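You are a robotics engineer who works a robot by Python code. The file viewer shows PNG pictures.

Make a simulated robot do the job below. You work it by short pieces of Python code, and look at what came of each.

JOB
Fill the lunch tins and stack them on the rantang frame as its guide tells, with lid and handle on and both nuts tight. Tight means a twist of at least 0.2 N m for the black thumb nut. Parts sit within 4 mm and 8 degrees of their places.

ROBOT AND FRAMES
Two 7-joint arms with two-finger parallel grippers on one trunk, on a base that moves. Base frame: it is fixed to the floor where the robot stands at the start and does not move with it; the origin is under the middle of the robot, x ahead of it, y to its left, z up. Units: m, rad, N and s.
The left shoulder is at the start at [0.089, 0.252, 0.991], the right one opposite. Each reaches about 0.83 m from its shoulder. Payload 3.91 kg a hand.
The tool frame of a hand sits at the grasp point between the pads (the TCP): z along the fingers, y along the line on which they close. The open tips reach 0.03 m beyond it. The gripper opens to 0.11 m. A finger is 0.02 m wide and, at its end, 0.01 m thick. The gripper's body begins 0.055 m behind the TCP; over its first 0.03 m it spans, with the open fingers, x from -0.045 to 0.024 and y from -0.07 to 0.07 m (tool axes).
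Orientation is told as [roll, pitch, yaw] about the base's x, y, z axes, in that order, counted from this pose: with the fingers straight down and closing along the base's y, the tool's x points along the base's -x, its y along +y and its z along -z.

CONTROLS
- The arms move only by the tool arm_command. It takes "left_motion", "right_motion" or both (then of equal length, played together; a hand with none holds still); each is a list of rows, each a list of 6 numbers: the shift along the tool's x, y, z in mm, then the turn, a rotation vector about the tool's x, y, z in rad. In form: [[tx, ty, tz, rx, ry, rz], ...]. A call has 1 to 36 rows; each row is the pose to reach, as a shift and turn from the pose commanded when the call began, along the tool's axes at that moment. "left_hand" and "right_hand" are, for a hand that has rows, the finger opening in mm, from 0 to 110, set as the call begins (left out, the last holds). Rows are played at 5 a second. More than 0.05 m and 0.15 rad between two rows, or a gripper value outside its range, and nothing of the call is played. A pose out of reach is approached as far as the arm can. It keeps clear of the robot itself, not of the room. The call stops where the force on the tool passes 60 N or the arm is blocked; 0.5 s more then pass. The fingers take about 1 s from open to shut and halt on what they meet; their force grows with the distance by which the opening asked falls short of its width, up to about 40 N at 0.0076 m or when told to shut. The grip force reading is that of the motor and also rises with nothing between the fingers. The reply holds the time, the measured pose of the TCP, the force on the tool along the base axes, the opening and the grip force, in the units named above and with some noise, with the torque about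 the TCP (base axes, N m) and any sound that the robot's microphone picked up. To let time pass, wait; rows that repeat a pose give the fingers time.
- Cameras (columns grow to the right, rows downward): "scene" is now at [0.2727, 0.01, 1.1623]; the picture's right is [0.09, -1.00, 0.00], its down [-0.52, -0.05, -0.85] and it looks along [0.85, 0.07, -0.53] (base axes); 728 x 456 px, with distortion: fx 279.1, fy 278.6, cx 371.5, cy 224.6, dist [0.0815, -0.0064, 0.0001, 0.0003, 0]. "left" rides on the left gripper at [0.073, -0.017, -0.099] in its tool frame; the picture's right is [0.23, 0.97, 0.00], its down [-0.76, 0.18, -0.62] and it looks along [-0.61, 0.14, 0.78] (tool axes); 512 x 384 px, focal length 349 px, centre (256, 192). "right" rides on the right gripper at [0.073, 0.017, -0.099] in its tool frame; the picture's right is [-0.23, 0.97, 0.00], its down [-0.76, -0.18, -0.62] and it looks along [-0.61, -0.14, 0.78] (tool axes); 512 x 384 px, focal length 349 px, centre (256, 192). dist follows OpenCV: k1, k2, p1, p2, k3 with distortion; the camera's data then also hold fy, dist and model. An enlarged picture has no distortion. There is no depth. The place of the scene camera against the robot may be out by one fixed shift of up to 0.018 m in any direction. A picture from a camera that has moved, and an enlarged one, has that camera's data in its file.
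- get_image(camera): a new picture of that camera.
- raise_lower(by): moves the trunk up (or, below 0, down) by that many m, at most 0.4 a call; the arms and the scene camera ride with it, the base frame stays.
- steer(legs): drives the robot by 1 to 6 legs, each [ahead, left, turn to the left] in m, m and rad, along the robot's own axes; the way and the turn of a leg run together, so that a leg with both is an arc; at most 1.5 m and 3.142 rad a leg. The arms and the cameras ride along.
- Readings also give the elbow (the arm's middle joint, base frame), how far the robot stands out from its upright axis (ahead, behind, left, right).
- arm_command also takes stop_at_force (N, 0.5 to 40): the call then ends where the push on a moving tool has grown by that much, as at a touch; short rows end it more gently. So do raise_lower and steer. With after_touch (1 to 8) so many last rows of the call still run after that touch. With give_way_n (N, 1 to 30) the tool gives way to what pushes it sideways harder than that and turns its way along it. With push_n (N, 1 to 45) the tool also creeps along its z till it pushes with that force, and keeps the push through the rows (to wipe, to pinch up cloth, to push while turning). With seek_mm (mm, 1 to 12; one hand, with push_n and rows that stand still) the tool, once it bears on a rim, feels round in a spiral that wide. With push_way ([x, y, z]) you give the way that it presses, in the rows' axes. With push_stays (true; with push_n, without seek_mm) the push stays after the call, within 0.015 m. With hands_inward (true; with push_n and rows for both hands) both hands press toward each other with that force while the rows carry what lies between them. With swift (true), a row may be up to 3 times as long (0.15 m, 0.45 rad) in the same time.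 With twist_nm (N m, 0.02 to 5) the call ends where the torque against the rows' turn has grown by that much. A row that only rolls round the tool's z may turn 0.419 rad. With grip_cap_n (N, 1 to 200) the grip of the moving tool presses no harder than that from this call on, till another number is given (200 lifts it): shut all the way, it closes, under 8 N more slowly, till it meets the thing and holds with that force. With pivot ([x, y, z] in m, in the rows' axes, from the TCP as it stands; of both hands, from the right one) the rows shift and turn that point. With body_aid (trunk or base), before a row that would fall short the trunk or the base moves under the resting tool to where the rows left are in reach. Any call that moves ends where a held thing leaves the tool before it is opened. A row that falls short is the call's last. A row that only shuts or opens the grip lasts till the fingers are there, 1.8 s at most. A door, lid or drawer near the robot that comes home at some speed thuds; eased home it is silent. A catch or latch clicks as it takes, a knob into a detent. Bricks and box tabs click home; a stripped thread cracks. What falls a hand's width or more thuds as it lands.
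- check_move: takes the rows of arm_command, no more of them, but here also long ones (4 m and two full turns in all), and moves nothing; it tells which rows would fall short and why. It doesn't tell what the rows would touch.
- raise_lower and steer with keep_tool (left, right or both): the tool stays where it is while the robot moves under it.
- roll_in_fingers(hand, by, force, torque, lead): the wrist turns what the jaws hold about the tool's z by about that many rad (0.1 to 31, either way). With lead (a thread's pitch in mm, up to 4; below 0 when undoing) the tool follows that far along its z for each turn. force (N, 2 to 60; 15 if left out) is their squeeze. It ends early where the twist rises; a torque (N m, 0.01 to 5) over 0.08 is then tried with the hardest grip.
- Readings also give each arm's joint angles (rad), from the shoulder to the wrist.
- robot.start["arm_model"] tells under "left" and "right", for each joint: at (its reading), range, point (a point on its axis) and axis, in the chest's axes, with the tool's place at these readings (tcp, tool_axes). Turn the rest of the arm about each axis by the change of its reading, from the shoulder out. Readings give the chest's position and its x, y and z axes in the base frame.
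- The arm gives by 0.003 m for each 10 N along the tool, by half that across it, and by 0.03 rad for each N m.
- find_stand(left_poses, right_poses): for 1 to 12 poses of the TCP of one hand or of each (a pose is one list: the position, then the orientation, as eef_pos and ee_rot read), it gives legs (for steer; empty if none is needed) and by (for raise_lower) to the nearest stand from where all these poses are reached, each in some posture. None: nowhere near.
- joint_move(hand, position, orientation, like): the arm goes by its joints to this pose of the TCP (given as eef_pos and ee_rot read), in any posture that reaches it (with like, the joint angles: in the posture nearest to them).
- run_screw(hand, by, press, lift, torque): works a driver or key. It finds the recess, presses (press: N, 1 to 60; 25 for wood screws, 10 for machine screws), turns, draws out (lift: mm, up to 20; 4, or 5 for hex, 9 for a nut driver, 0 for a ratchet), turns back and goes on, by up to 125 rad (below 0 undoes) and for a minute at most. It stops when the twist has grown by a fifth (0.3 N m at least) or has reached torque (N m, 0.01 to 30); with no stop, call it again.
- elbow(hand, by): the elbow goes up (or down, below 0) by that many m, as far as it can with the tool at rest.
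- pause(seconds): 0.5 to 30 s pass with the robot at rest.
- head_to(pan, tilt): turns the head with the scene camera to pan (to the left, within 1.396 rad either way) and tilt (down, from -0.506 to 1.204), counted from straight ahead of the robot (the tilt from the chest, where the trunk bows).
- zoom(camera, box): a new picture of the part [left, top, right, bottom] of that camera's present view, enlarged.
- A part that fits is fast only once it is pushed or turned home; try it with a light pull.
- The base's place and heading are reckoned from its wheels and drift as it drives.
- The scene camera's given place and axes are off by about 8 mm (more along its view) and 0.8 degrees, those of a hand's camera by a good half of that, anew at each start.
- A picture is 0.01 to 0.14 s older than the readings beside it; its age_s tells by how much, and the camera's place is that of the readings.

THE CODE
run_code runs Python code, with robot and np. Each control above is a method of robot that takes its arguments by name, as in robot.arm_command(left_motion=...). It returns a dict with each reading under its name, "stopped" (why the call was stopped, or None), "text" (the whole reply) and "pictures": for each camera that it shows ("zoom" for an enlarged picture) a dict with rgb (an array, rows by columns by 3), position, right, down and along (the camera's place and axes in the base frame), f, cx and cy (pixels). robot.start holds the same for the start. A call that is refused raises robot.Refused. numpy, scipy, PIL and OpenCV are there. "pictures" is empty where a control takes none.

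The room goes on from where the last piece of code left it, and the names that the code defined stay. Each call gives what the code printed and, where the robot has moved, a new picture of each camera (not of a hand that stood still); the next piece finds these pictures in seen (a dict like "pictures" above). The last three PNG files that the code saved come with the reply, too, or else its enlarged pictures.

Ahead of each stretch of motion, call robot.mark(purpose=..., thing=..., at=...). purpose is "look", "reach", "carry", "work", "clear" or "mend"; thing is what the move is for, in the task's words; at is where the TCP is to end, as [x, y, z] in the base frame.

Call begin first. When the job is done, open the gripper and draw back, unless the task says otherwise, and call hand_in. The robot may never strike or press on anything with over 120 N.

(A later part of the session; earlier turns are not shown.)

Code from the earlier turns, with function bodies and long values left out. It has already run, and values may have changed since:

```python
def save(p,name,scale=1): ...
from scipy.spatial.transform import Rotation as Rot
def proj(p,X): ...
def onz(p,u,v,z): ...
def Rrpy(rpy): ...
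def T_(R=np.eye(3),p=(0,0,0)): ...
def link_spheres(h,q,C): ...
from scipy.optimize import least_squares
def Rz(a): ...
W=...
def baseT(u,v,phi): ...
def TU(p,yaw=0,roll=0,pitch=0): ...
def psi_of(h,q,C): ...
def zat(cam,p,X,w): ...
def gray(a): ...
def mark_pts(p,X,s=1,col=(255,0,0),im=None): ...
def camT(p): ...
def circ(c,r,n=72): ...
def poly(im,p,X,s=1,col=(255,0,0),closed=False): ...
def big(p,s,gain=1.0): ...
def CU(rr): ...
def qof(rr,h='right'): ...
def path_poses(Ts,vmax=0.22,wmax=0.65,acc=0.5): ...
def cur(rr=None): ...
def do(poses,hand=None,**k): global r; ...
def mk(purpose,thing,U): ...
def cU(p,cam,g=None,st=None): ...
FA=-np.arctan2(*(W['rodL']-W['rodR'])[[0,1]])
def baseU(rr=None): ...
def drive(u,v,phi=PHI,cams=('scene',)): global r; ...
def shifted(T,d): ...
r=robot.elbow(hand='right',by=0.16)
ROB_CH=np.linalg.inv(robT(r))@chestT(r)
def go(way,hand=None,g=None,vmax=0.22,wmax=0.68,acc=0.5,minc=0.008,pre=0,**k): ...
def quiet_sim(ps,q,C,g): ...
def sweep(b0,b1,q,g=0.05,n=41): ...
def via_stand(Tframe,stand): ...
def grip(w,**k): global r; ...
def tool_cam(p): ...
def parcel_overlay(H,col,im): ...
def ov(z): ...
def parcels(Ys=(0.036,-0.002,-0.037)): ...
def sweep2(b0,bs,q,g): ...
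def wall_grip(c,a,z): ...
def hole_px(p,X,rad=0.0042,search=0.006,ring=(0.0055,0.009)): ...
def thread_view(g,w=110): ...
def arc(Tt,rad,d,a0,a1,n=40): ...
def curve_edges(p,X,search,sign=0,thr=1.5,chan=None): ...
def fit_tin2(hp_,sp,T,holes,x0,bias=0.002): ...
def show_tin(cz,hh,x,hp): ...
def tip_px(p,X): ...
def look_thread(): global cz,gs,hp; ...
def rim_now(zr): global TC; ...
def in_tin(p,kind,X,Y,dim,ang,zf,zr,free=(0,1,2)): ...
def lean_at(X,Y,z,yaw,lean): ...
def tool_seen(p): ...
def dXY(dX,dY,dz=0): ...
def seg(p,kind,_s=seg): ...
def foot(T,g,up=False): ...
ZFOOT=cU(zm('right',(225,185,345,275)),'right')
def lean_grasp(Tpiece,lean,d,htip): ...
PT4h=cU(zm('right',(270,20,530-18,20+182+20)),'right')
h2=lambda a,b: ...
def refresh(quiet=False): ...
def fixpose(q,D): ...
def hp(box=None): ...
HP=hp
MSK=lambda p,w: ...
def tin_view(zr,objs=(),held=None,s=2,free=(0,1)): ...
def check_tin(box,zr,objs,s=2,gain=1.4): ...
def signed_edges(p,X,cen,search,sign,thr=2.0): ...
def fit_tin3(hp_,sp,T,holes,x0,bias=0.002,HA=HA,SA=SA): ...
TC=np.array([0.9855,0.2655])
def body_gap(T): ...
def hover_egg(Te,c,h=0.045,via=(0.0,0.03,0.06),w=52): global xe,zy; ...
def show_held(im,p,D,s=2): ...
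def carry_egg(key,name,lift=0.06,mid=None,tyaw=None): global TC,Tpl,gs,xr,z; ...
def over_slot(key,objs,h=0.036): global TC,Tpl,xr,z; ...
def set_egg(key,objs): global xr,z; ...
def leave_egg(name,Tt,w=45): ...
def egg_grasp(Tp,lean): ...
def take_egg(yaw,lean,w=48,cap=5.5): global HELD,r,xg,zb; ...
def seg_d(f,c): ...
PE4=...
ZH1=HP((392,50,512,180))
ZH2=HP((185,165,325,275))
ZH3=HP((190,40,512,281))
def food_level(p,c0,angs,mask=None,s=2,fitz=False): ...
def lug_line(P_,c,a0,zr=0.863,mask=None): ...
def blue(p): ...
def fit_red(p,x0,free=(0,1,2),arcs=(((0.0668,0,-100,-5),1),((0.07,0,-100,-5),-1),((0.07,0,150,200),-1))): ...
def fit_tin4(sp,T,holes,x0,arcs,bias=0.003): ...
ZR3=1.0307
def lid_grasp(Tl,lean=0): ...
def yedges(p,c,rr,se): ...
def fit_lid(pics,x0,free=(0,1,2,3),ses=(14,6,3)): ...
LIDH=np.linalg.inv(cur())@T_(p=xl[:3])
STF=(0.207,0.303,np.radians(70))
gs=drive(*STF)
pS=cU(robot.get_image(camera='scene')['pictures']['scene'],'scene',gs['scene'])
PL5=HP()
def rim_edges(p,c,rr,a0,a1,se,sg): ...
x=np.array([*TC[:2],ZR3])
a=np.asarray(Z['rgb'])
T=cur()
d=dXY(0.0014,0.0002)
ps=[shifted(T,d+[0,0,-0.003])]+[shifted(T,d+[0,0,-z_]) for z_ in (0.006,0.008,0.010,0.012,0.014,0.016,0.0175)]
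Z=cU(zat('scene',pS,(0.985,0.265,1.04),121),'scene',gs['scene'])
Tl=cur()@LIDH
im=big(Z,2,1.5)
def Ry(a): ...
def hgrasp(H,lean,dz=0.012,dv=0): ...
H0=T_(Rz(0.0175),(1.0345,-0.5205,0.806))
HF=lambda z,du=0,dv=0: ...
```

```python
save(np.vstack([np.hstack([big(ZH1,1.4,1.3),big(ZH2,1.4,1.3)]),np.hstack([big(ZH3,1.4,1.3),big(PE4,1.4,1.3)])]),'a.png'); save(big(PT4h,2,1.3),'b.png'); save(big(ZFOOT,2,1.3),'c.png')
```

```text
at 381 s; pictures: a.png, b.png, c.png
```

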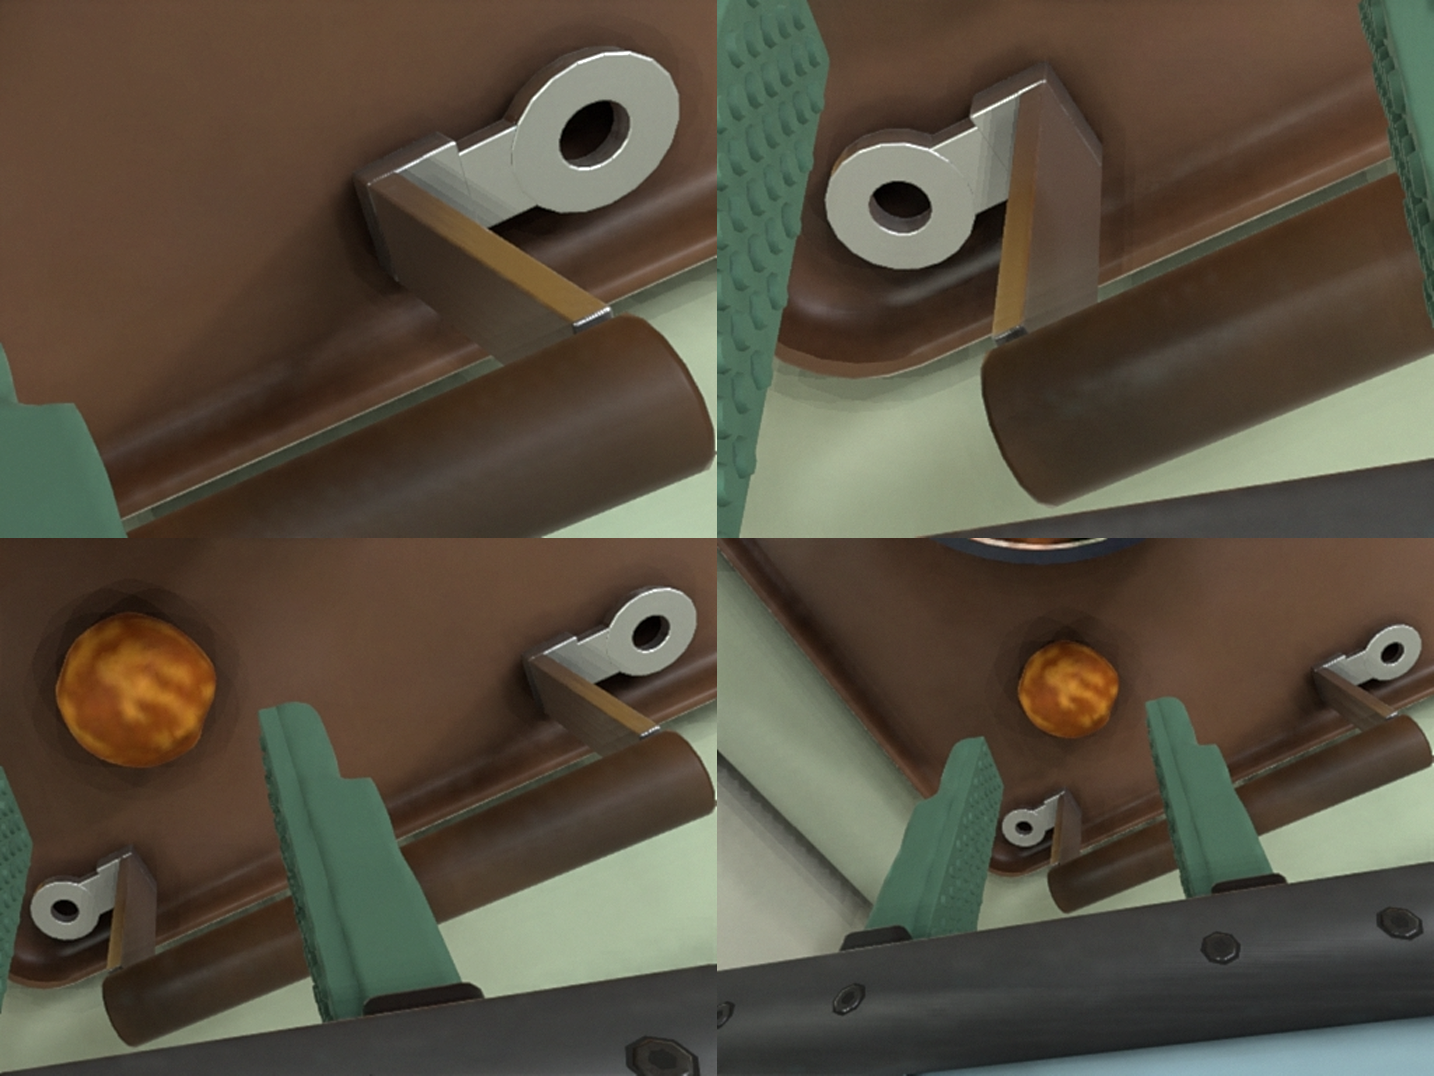

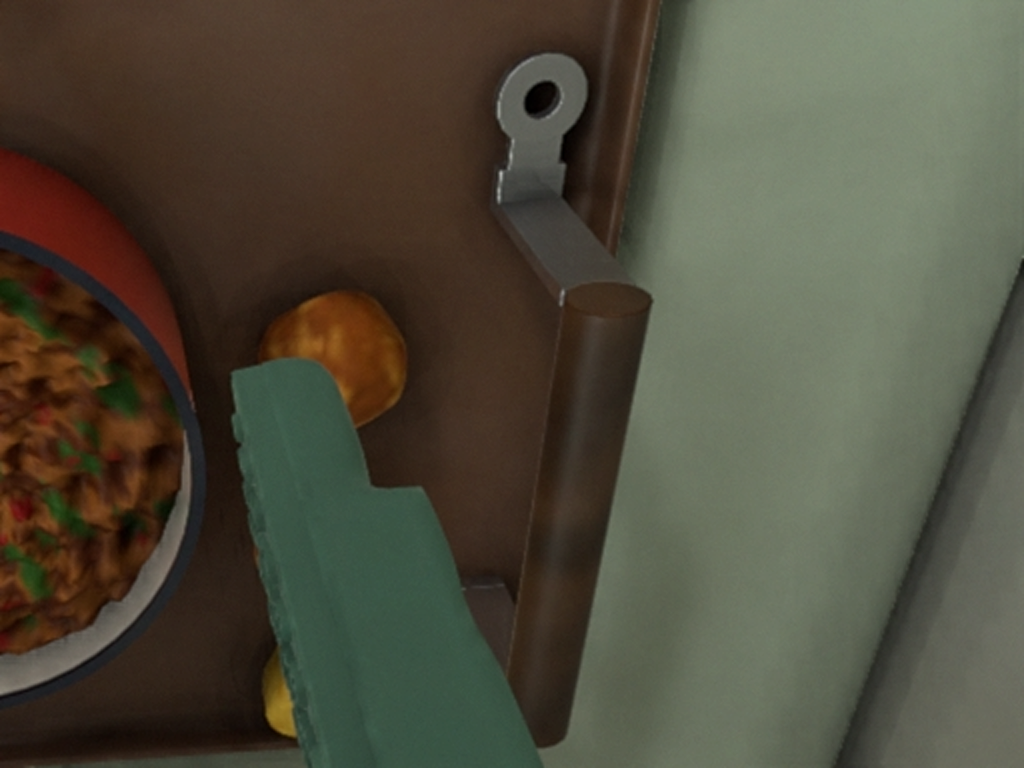

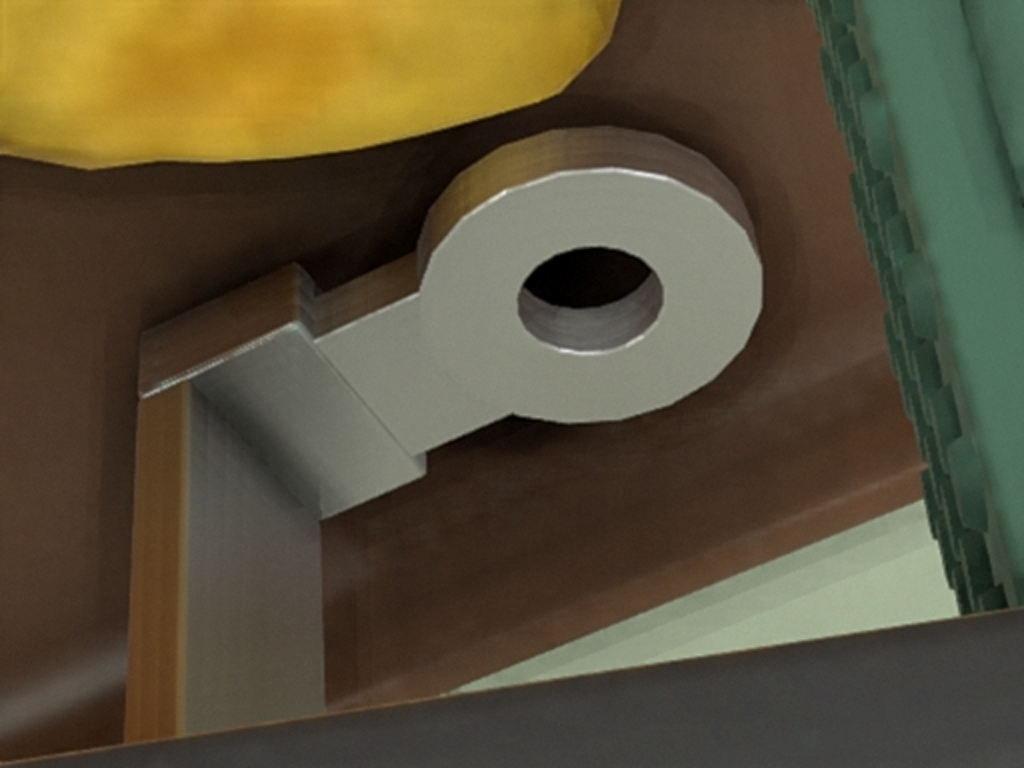

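```python
b0=baseU(); q0=qof(r); C0=CU(r); T0=cur()
Tret=TU((0.93,0.262,1.103),1.271)
q1,ok,mg,w=quiet_sim(path_poses([T0,shifted(T0,[0,0,0.022]),Tret]),q0,C0,0.04); print(ok,mg,w,np.degrees(psi_of('right',q1,C0)))
Trob=np.linalg.inv(baseT(*b0))@Tret
for lean in (30,45,60):
  for (v,phi) in [(-0.28,64),(-0.28,55),(-0.2,50),(-0.28,45),(-0.15,45),(-0.1,40)]:
    a=np.radians(lean); B=baseT(0.21,v,np.radians(phi)); C=B@ROB_CH; Ts=B@Trob; Tg=hgrasp(H0,a); Tpre=Tg@T_(p=(0,0,-0.06))
    ps=path_poses([Ts,Tpre,Tg]); q,ok,mg,w=quiet_sim(ps,q1,C,0.045)
    if not ok: print(lean,v,phi,'pick fails'); continue
    Bf=baseT(*STF); Tf=hgrasp(HF(1.076,-0.01),a); Tv=B@np.linalg.inv(Bf)@Tf
    ps2=path_poses([Tg,shifted(Tg,[-0.01,0,0.05]),Tv]); q2,ok2,mg2,w2=quiet_sim(ps2,q,C,0.02)
    q3,ok3,mg3,w3=quiet_sim(path_poses([Tf,hgrasp(HF(1.06),a),hgrasp(HF(1.035),a)]),q2,Bf@ROB_CH,0.02)
    print(lean,v,phi,'rows',len(ps),len(ps2),'margins %.2f %.2f %.2f'%(mg,mg2,mg3),'clear %.3f %.3f %.3f'%(w,w2,w3),ok2,ok3,'psi %.0f %.0f'%(np.degrees(psi_of('right',q,C)),np.degrees(psi_of('right',q3,Bf@ROB_CH))),'q4 %.2f'%q[3],Ts[:2,3].round(2),Tv[:2,3].round(2))
```

```text
True 0.3811063725436954 0.021 66.09716582323274
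30 -0.28 64 rows 10 10 margins 0.27 0.27 0.34 clear 0.037 0.033 0.037 True True psi 50 75 q4 1.40 [ 0.92 -0.4 ] [ 0.96 -0.4 ]
30 -0.28 55 rows 11 9 margins 0.37 0.33 0.36 clear 0.008 -0.003 0.037 True True psi 53 77 q4 1.39 [ 0.89 -0.51] [ 0.94 -0.51]
30 -0.2 50 rows 11 9 margins 0.37 0.35 0.37 clear 0.053 0.044 0.037 True True psi 54 78 q4 1.23 [ 0.87 -0.48] [ 0.91 -0.5 ]
30 -0.28 45 rows 12 10 margins 0.38 0.32 0.34 clear -0.043 -0.060 0.037 True True psi 68 75 q4 1.33 [ 0.84 -0.62] [ 0.88 -0.64]
30 -0.15 45 rows 12 10 margins 0.38 0.36 0.38 clear 0.064 0.063 0.037 True True psi 56 79 q4 1.08 [ 0.84 -0.49] [ 0.88 -0.51]
30 -0.1 40 rows 13 10 margins 0.38 0.37 0.39 clear 0.075 0.086 0.037 True True psi 61 80 q4 0.88 [ 0.81 -0.5 ] [ 0.85 -0.51]
45 -0.28 64 rows 12 10 margins 0.18 0.17 0.24 clear 0.018 0.040 0.075 True True psi 57 67 q4 1.53 [ 0.92 -0.4 ] [ 0.96 -0.4 ]
45 -0.28 55 rows 12 9 margins 0.30 0.27 0.29 clear -0.008 -0.013 0.075 True True psi 54 74 q4 1.54 [ 0.89 -0.51] [ 0.93 -0.51]
45 -0.2 50 rows 13 9 margins 0.30 0.29 0.31 clear 0.036 0.032 0.075 True True psi 53 77 q4 1.39 [ 0.87 -0.48] [ 0.91 -0.5 ]
45 -0.28 45 rows 13 10 margins 0.37 0.28 0.30 clear -0.049 -0.071 0.075 True True psi 61 75 q4 1.48 [ 0.84 -0.62] [ 0.88 -0.64]
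45 -0.15 45 rows 13 10 margins 0.33 0.30 0.32 clear 0.061 0.053 0.075 True True psi 51 79 q4 1.26 [ 0.84 -0.49] [ 0.88 -0.51]
45 -0.1 40 rows 14 10 margins 0.36 0.29 0.31 clear 0.077 0.082 0.075 True True psi 52 77 q4 1.09 [ 0.81 -0.5 ] [ 0.85 -0.51]
60 -0.28 64 rows 13 10 margins 0.14 0.17 0.23 clear -0.002 0.016 0.050 True True psi 70 65 q4 1.58 [ 0.92 -0.4 ] [ 0.96 -0.4 ]
60 -0.28 55 rows 14 9 margins 0.28 0.23 0.25 clear -0.025 -0.014 0.050 True True psi 55 69 q4 1.59 [ 0.89 -0.51] [ 0.93 -0.51]
60 -0.2 50 rows 14 9 margins 0.15 0.21 0.26 clear 0.017 0.031 0.050 True True psi 67 71 q4 1.44 [ 0.87 -0.48] [ 0.91 -0.5 ]
60 -0.28 45 rows 15 10 margins 0.33 0.27 0.28 clear -0.056 -0.081 0.050 True True psi 55 75 q4 1.54 [ 0.84 -0.62] [ 0.88 -0.63]
60 -0.15 45 rows 15 10 margins 0.02 0.09 0.28 clear 0.044 0.052 0.050 True True psi 69 74 q4 1.32 [ 0.84 -0.49] [ 0.88 -0.5 ]
60 -0.1 40 rows 15 10 margins 0.02 0.08 0.12 clear 0.073 0.089 0.050 True True psi 47 50 q4 1.17 [ 0.81 -0.5 ] [ 0.85 -0.51]
at 381 s; pictures: none, as the robot has not moved
```

```python
ph=HP(); camrel=np.linalg.inv(cur())@camT(ph)
def hand_px(T,X):
    Ct=T@camrel; d=(np.atleast_2d(X)-Ct[:3,3])@Ct[:3,:3]; return (np.c_[256+349*d[:,0]/d[:,2],192+349*d[:,1]/d[:,2]]).round(0)
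print('check',hand_px(cur(),(cur()@LIDH)[:3,3]+[0,0,0.018]))
for lean in(30,38,45):
  for dz in (0.0,0.012,0.02):
    for dv in(0,0.02,-0.02):
        T=hgrasp(HF(1.06),np.radians(lean),dz,dv); H=HF(1.06)
        print(lean,dz,dv,hand_px(T,[(H@[0,s*0.086,0.004,1])[:3] for s in(1,-1)]).tolist())
```

```text
check [[253. 168.]]
30 0.0 0 [[330.0, 239.0], [278.0, -126.0]]
30 0.0 0.02 [[326.0, 216.0], [266.0, -218.0]]
30 0.0 -0.02 [[332.0, 260.0], [289.0, -52.0]]
30 0.012 0 [[326.0, 226.0], [276.0, -123.0]]
30 0.012 0.02 [[323.0, 203.0], [264.0, -206.0]]
30 0.012 -0.02 [[329.0, 246.0], [286.0, -54.0]]
30 0.02 0 [[324.0, 217.0], [275.0, -121.0]]
30 0.02 0.02 [[321.0, 194.0], [264.0, -200.0]]
30 0.02 -0.02 [[327.0, 238.0], [285.0, -56.0]]
38 0.0 0 [[342.0, 243.0], [301.0, -134.0]]
38 0.0 0.02 [[340.0, 219.0], [290.0, -231.0]]
38 0.0 -0.02 [[344.0, 264.0], [309.0, -56.0]]
38 0.012 0 [[338.0, 229.0], [297.0, -130.0]]
38 0.012 0.02 [[336.0, 206.0], [287.0, -218.0]]
38 0.012 -0.02 [[341.0, 250.0], [305.0, -58.0]]
38 0.02 0 [[336.0, 220.0], [295.0, -128.0]]
38 0.02 0.02 [[333.0, 197.0], [285.0, -210.0]]
38 0.02 -0.02 [[338.0, 241.0], [303.0, -60.0]]
45 0.0 0 [[353.0, 247.0], [321.0, -141.0]]
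45 0.0 0.02 [[351.0, 223.0], [312.0, -244.0]]
45 0.0 -0.02 [[355.0, 269.0], [328.0, -60.0]]
45 0.012 0 [[349.0, 233.0], [315.0, -136.0]]
45 0.012 0.02 [[346.0, 209.0], [307.0, -229.0]]
45 0.012 -0.02 [[350.0, 254.0], [322.0, -62.0]]
45 0.02 0 [[346.0, 224.0], [312.0, -134.0]]
45 0.02 0.02 [[344.0, 201.0], [304.0, -221.0]]
45 0.02 -0.02 [[348.0, 245.0], [319.0, -63.0]]
at 381 s; pictures: none, as the robot has not moved
```

```python
a=np.radians(45); B=baseT(0.21,-0.15,np.radians(45)); C=B@ROB_CH; Ts=B@Trob; Tg=hgrasp(H0,a,0.018); Tpre=Tg@T_(p=(0,0,-0.06))
q,ok,mg,w=quiet_sim(path_poses([Ts,Tpre,Tg]),q1,C,0.045)
Bf=baseT(*STF); Tf=hgrasp(HF(1.076,-0.01),a,0.018); Tv=B@np.linalg.inv(Bf)@Tf
q2,ok2,mg2,w2=quiet_sim(path_poses([Tg,shifted(Tg,[-0.01,0,0.05]),Tv]),q,C,0.02)
q3,ok3,mg3,w3=quiet_sim(path_poses([Tf,hgrasp(HF(1.06),a,0.018)]),q2,Bf@ROB_CH,0.02)
T3,sp=link_spheres('right',q3,Bf@ROB_CH); o=np.array(pS['position'])
for k in('rodL','rodR'):
    d=W[k]-o; d/=np.linalg.norm(d); print(k,min((round(np.linalg.norm(np.cross(s[0]-o,d))-s[1],3),s[2]) for s in sp))
print(q3.round(2))
sweep((0.21,-0.15,np.radians(45)),STF,q2,0.02)
sweep(baseU(),(0.205,-0.15,np.radians(45)),q1,0.04)
Tret2=TU((0.915,0.262,1.103),1.271); q1b=quiet_sim(path_poses([T0,shifted(T0,[0,0,0.022]),Tret2]),q0,C0,0.04)[0]
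sweep(baseU(),(0.205,-0.15,np.radians(45)),q1b,0.04)
```

```text
rodL (np.float64(0.092), 'col')
rodR (np.float64(0.054), 'fore')
[ 1.52  2.24 -1.17  2.04  1.08 -1.21 -0.32]
 sweep worst ('wall', 0.053, 'elbow') [ 0.879 -0.504  1.152] max base u 0.233 tool end [0.963 0.265 1.152]
 sweep worst ('rodR', 0.017, 'hand') [0.936 0.192 1.099] max base u 0.233 tool end [ 0.841 -0.485  1.099]
 sweep worst ('shelf', 0.03, 'fore') [0.92  0.212 1.099] max base u 0.233 tool end [ 0.828 -0.479  1.099]
at 381 s; pictures: none, as the robot has not moved
```

```python
T0=cur(); Tret=TU((0.915,0.262,1.103),1.271)
mk('clear','yellow lid',Tret)
go([shifted(T0,[0,0,0.012]),shifted(T0,[-0.002,0,0.023]),shifted(T0,[-0.02,0,0.028]),Tret],hand=44,pre=2,vmax=0.15)
Z=cU(zat('scene',pS,(0.985,0.265,1.04),121),'scene',gs['scene'])
im=big(Z,2,1.5); save(im,'a.png')
PL7=HP(); xl=fit_lid([PL7],(*TC[:2],1.0354,0.070),free=(0,1),ses=(6,4,2.5))
im=big(PL7,2,1.2); poly(im,PL7,circ(xl[:3],0.07),2,(0,255,255)); im=mark_pts(PL7,[W['rodL'],W['rodR']],2,im=im); save(im,'b.png')
```

```text
plan 7 rows, worst ('shelf', 0.022, 'fore') psi 67 
t 383.0 stopped None | tcp [0.828, 0.466, 1.1046] [-0.006, -0.002, 1.499] F [-0.7, 0.2, -0.4] Tq [-0.01, -0.01, 0.01] grip 0.0436 0.0 q [1.089, 2.234, -1.0, 1.74, 2.019, -1.361, -0.447] base [0.1327, 0.351, 1.449]
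   > right joints allow a turn about the tool's z of: [4.014, -2.618]
  U tcp [0.9147 0.259  1.1046] rpy [-0.006 -0.002  1.272] psi 64 clear ('shelf', 0.027, 'fore')
lid [0.9847 0.2628 1.0354 0.07  ] 0.18 [66]
at 383 s; pictures: scene, right, a.png, b.png
```

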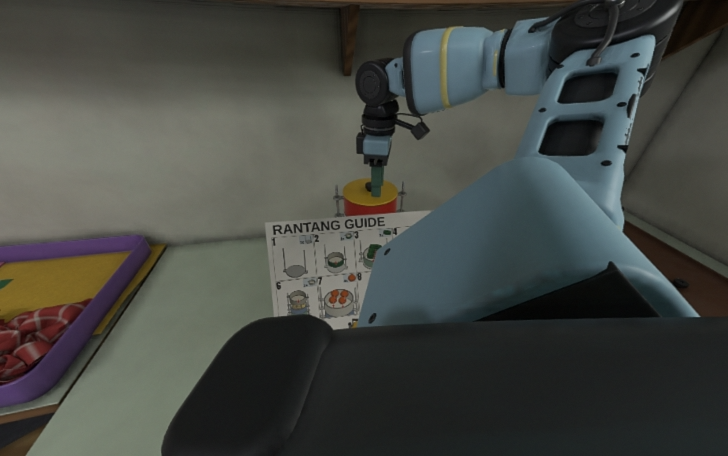

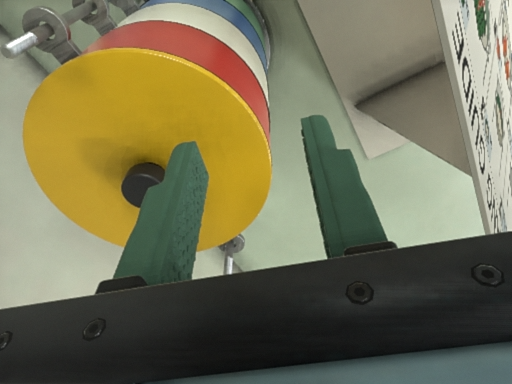

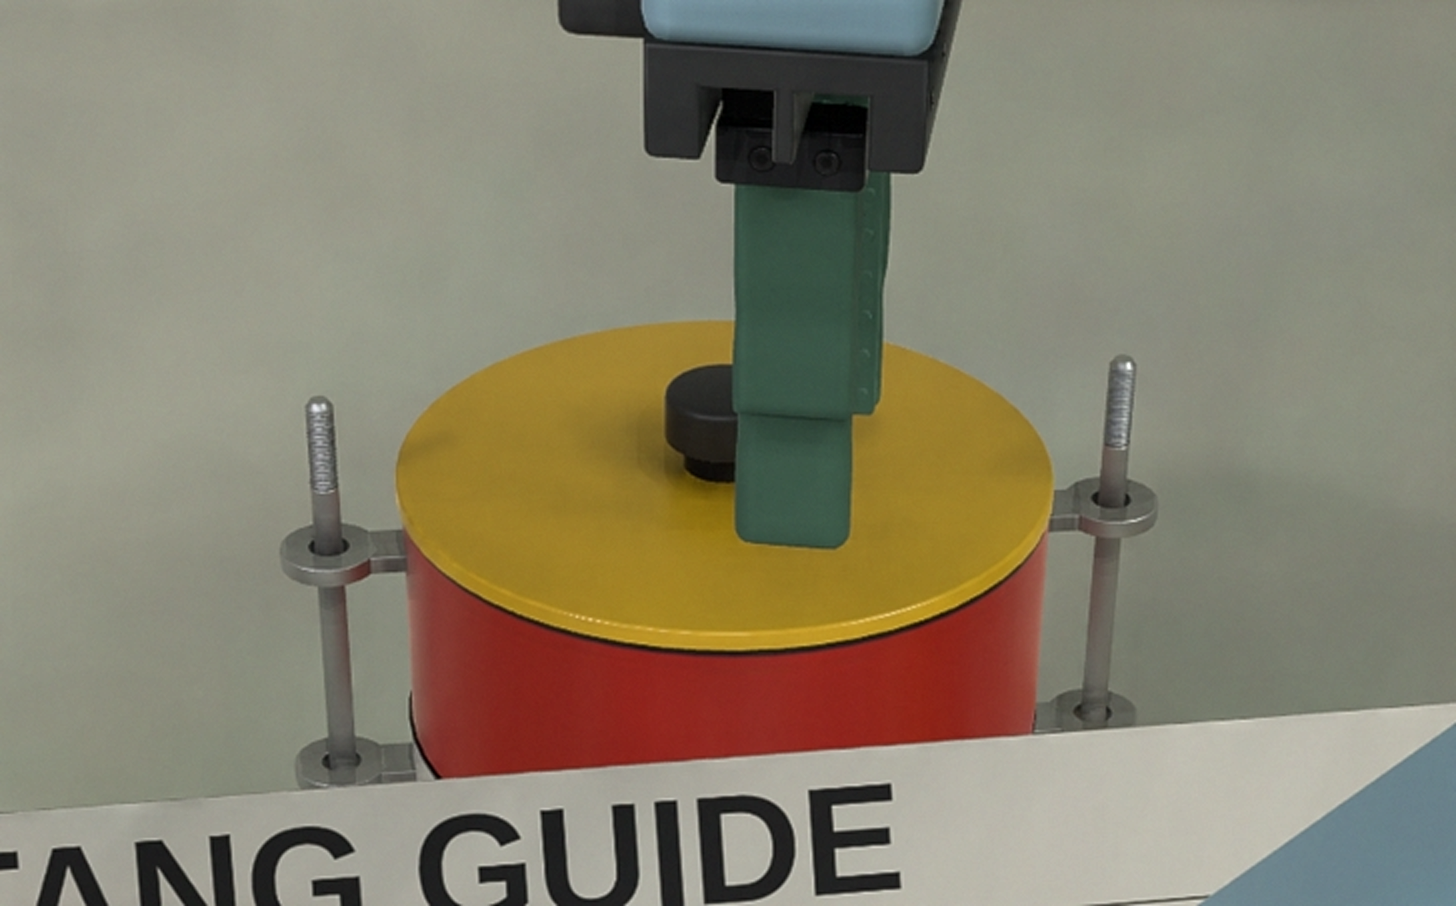

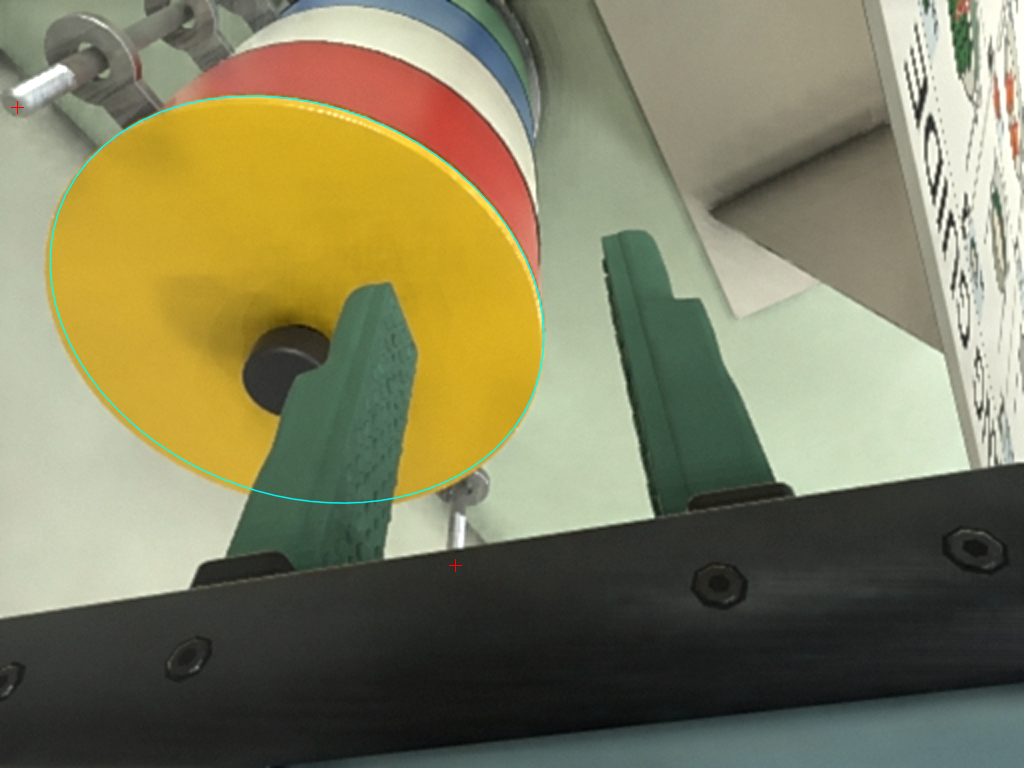

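```python
ZROD=HP([0,0,86,65]); save(big(ZROD,2,1.2),'a.png')
ZRS=cU(zat('scene',pS,W['rodL']-[0,0,0.015],40),'scene',gs['scene']); save(big(ZRS,2,1.6),'b.png')
STH=(0.195,-0.15,np.radians(45))
c,bu=sweep(baseU(),STH,qof(r),0.044)
if c>0.02 and bu<=0.23:
    mk('reach','handle',hgrasp(H0,np.radians(45),0.018))
    gs=drive(*STH)
```

```text
sweep worst ('shelf', 0.028, 'fore') [0.917 0.23  1.101] max base u 0.229 tool end [ 0.817 -0.479  1.101]
leg [-0.3942 -0.2315 -0.4369]
t 385.6 stopped None | tcp [0.8943, -0.2899, 1.1026] [0.001, -0.004, 1.05] F [0.6, -0.5, 0.1] Tq [0.04, 0.02, -0.01] grip 0.0436 0.0 q [1.089, 2.232, -1.0, 1.737, 2.021, -1.363, -0.45] base [0.2182, -0.0894, 0.993]
scene S140 card matches 8
rms 0.68 n 8 bad []
('st', 35) [ 6.6 -8.4 80.7] +- [1.3 2.1 2.9]
  base [ 0.1974 -0.1447  0.7737]
  U tcp [ 0.8137 -0.4875  1.1026] rpy [ 0.001 -0.004  0.831] psi 65 clear ('shelf', 0.079, 'wrist')
at 386 s; pictures: scene, right, left, a.png, b.png
```

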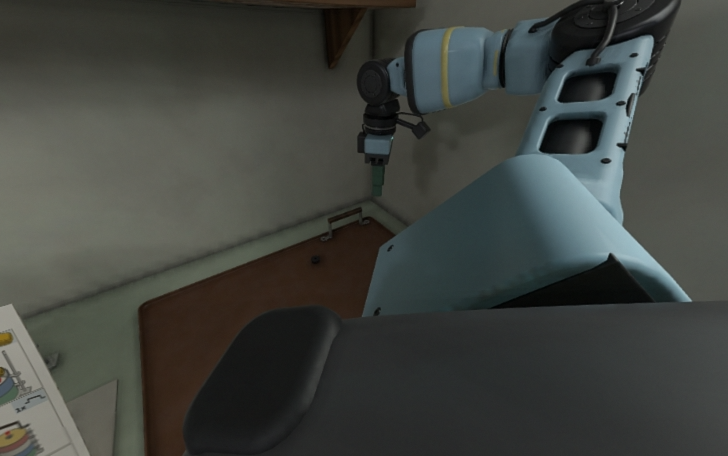

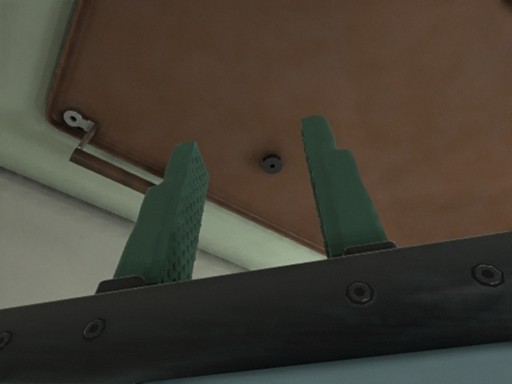

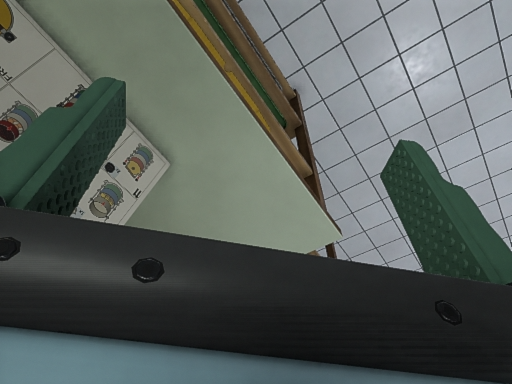

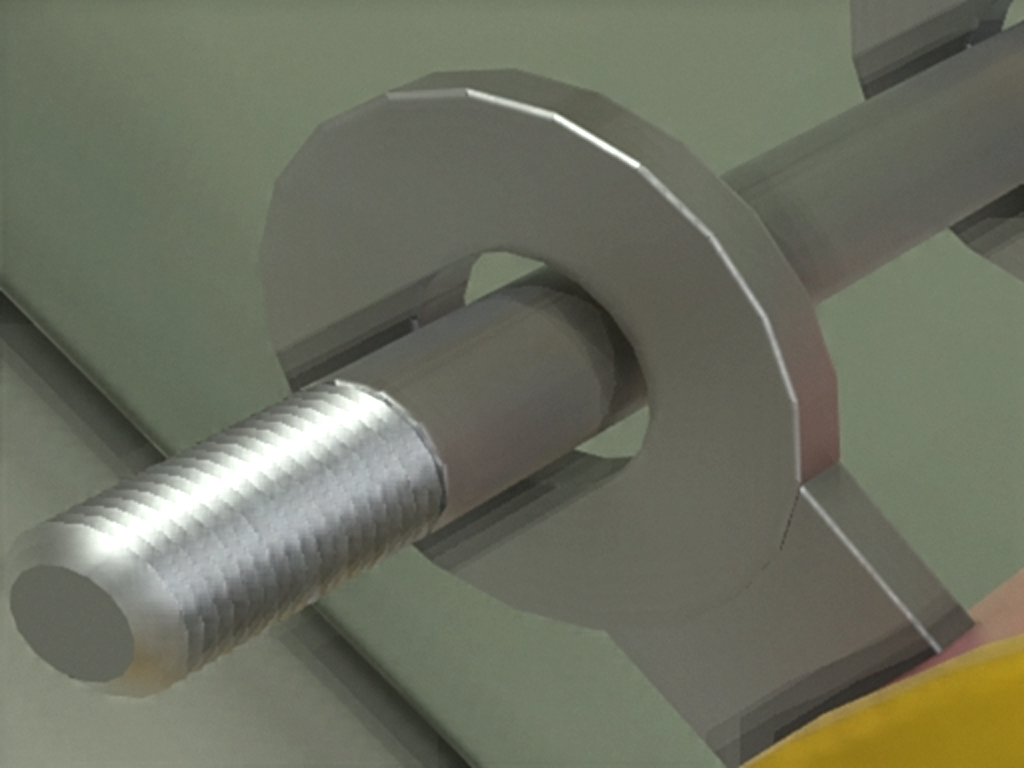

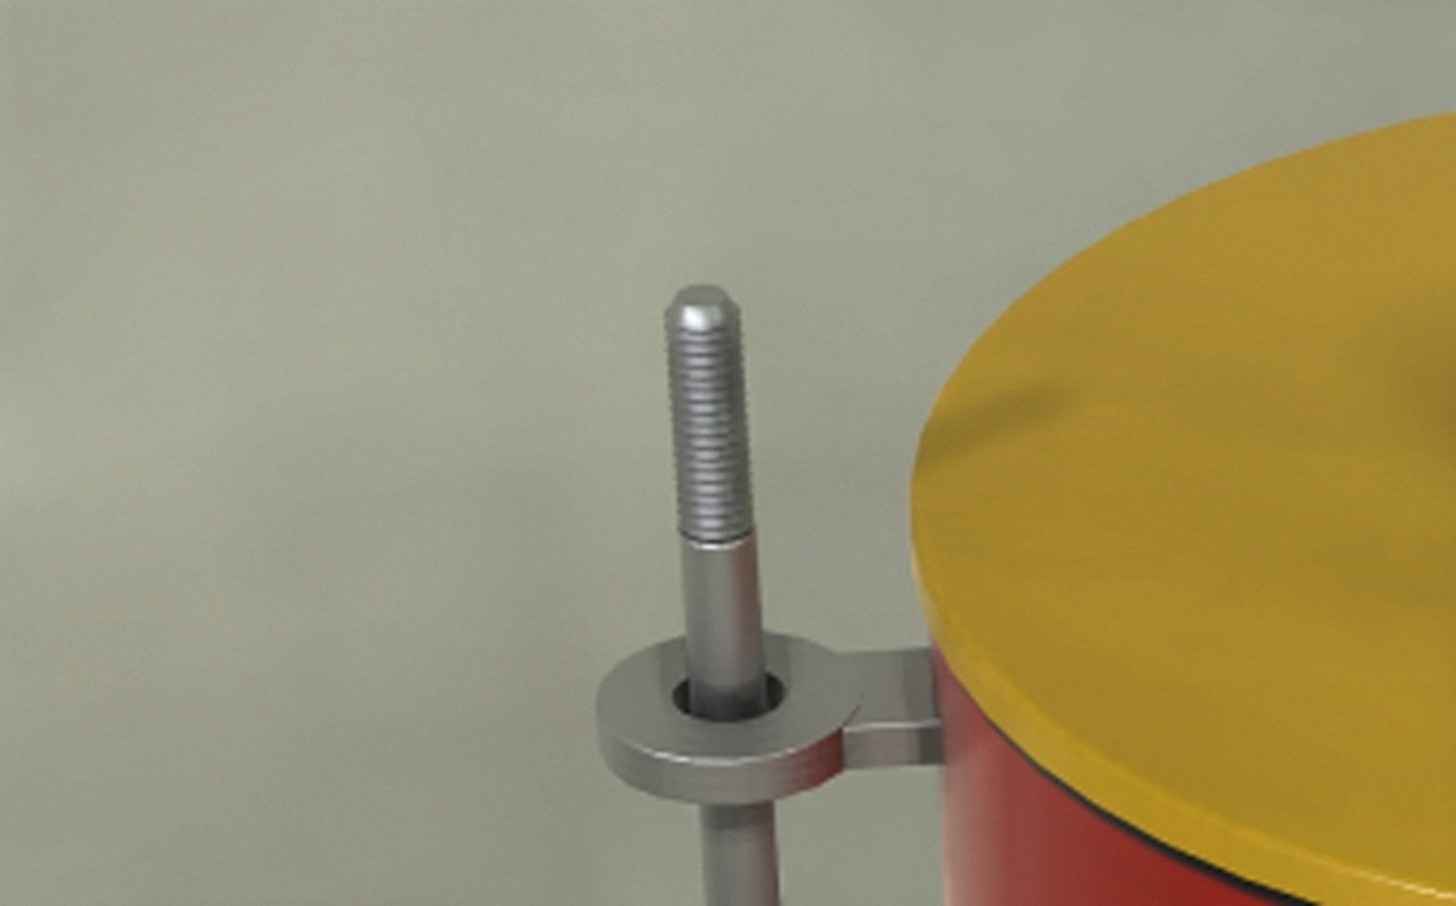

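```python
g_=gray(ZRS['rgb']).astype(float); ys=np.arange(165,266); xs=352+(ys-165)*0.06
pr=np.array([g_[y,int(round(x))-3:int(round(x))+4].mean() for x,y in zip(xs,ys)]); pr-=np.convolve(np.pad(pr,7,'edge'),np.ones(15)/15,'valid')
per=np.linspace(4,10,601); amp=[abs(np.sum(pr*np.hanning(len(pr))*np.exp(2j*np.pi*ys/p_))) for p_ in per]; pp_=per[np.argmax(amp)]
ppm=np.linalg.norm(proj(ZRS,W['rodL']-[0,0,0.005])-proj(ZRS,W['rodL']-[0,0,0.015]))/10; print('pitch mm',pp_/ppm)
HG=dict(s=0.086,rh=0.0045,ro=0.0105,t=0.004,up=0.061,hb=0.063,rb=0.0095,lb=0.062)
def hcurves(H,G=HG):
    out=[]; t=np.linspace(0,2*np.pi,49)
    for s in(1,-1):
        for rr in(G['rh'],G['ro']): out.append(np.c_[rr*np.cos(t),s*G['s']+rr*np.sin(t),0*t+G['t']])
        out.append(np.c_[G['rb']*np.cos(t),0*t+s*G['lb'],G['hb']+G['rb']*np.sin(t)])
        for e in(1,-1): out.append(np.array([[e*0.008,s*G['up'],0.0],[e*0.008,s*G['up'],G['hb']-0.005]]))
    return [X@H[:3,:3].T+H[:3,3] for X in out]
def hdraw(im,p,H,s,col=(0,255,255),G=HG):
    for X in hcurves(H,G): poly(im,p,X,s,col)
    return im
pS=cU(robot.get_image(camera='scene')['pictures']['scene'],'scene',gs['scene'])
ZSH=cU(zat('scene',pS,(1.02,-0.5,0.83),90),'scene',gs['scene']); save(hdraw(big(ZSH,2,2),ZSH,H0,2),'a.png')
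PH1=HP([40,90,200,210]); save(hdraw(big(PH1,2,1.6),PH1,H0,2),'b.png')
save(hdraw(big(ZH3,2,1.3),ZH3,H0,2),'c.png')
```

```text
pitch mm 1.0007195968575386
at 386 s; pictures: a.png, b.png, c.png
```

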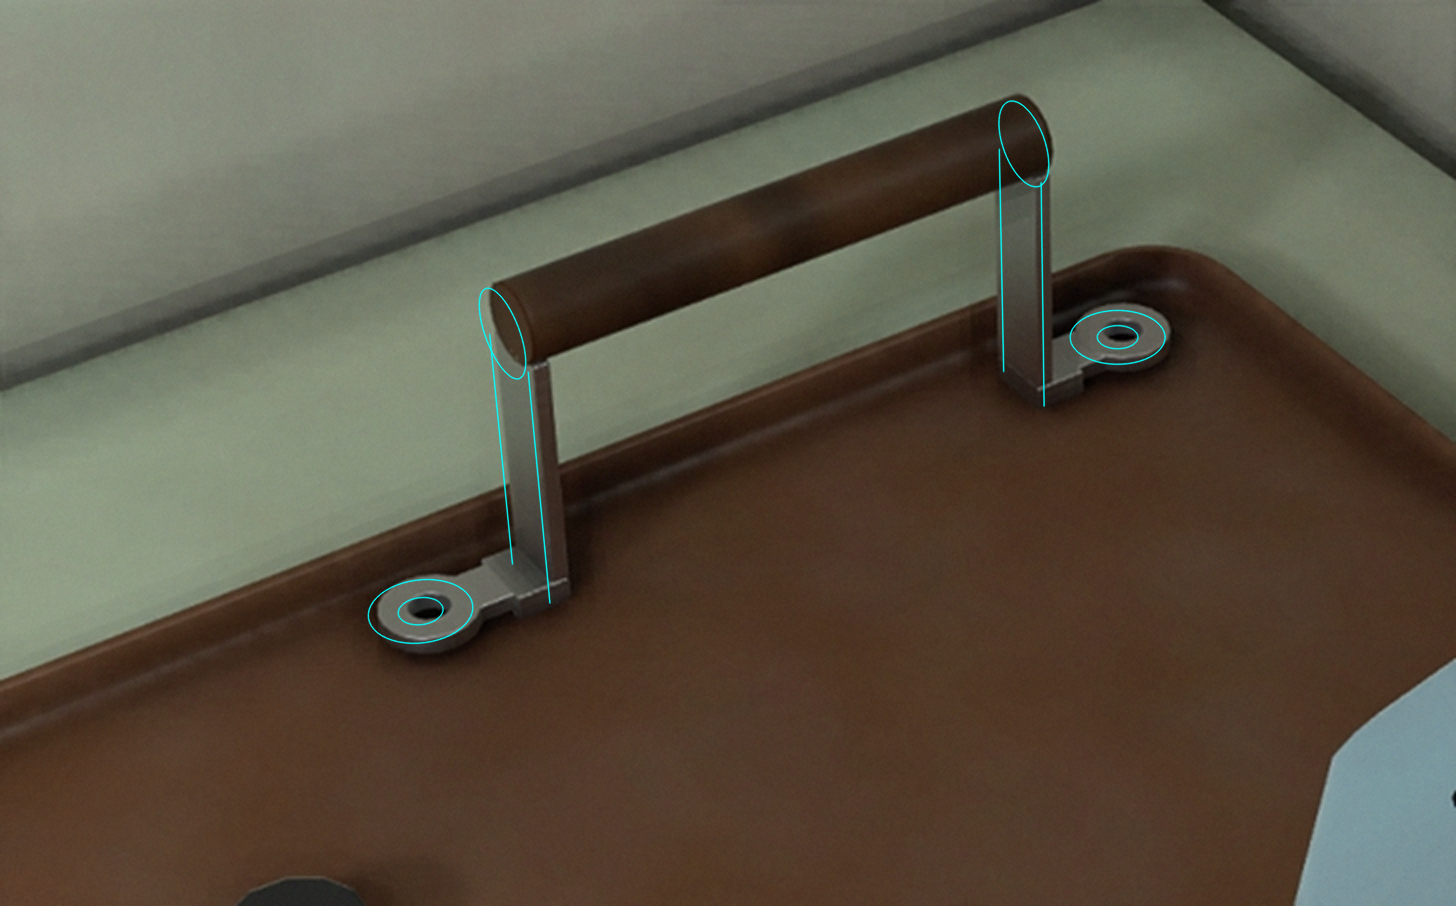

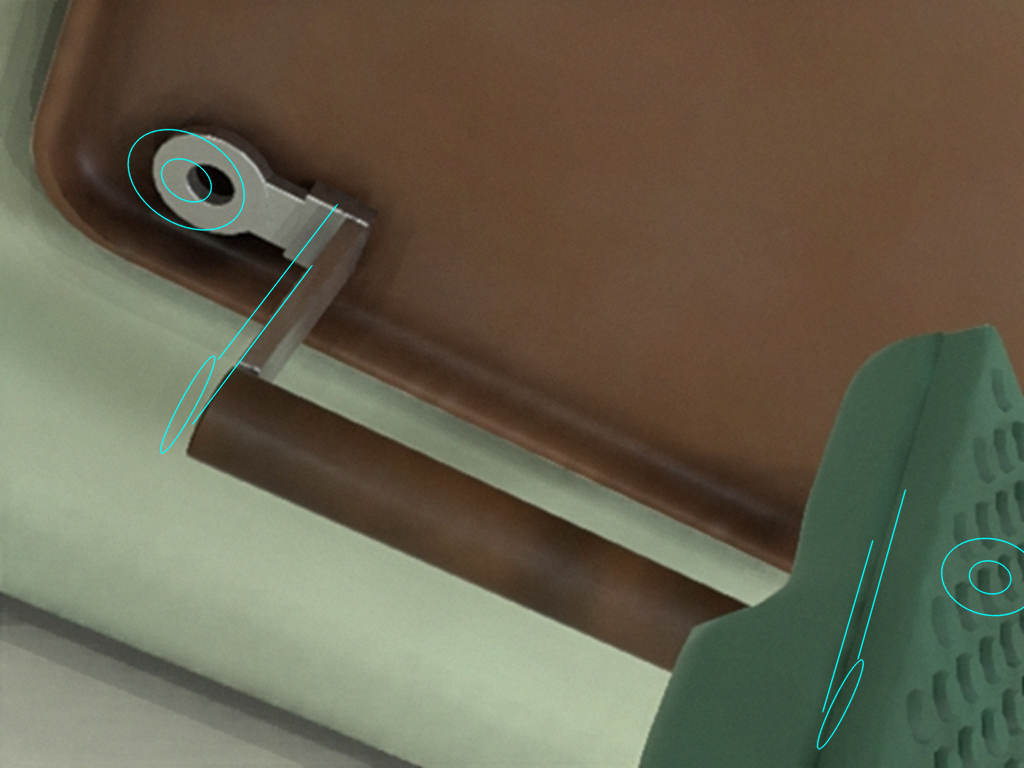

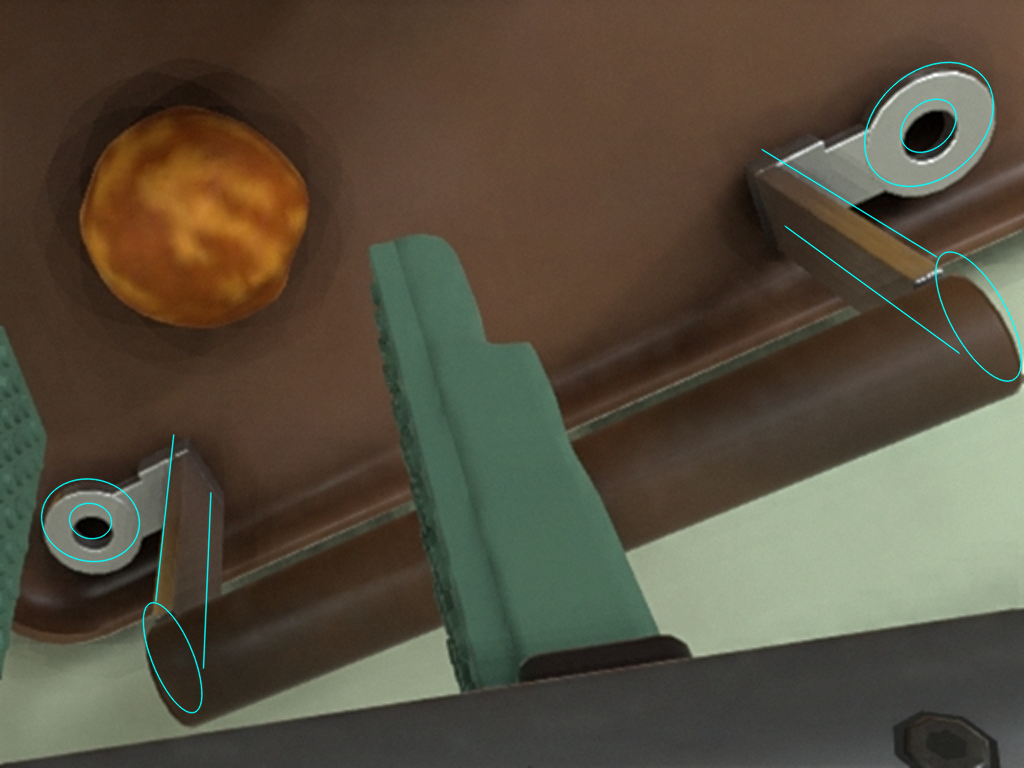

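```python
print(onz(PH1,*h2(210,184),0.811), onz(ZSH,*h2(1122,334),0.811), onz(ZSH,*h2(429,608),0.811), onz(ZH3,*h2(91,530),0.811), onz(ZH3,*h2(930,136),0.811))
H0=T_(Rz(0.0175),(1.0335,-0.518,0.806))
LEAN=np.radians(45); Tg=hgrasp(H0,LEAN,0.018); Tpre=Tg@T_(p=(0,0,-0.05))
go([Tpre],hand=44)
PH2=HP(); save(hdraw(big(PH2,2,1.2),PH2,H0,2),'a.png')
```

```text
[ 1.0335 -0.6023  0.811 ] [ 1.0351 -0.6071  0.811 ] [ 1.0316 -0.4359  0.811 ] [ 1.0376 -0.6071  0.811 ] [ 1.0345 -0.4349  0.811 ]
 plan 11 rows, worst ('wall', 0.079, 'elbow') psi 52 
t 388.8 stopped None | tcp [1.069, -0.281, 0.9201] [-0.782, 0.006, 1.811] F [0.1, 0.0, -0.6] Tq [0.02, -0.01, 0.02] grip 0.0436 0.0 q [1.107, 1.84, -1.508, 1.454, 0.941, -0.218, -0.419] base [0.2182, -0.0894, 0.993]
   > right joints allow a turn about the tool's z of: [4.363, -5.934]
  U tcp [ 0.9861 -0.5168  0.9201] rpy [-0.782  0.006  1.592] psi 49 clear ('wall', 0.099, 'fore')
at 389 s; pictures: scene, right, a.png
```

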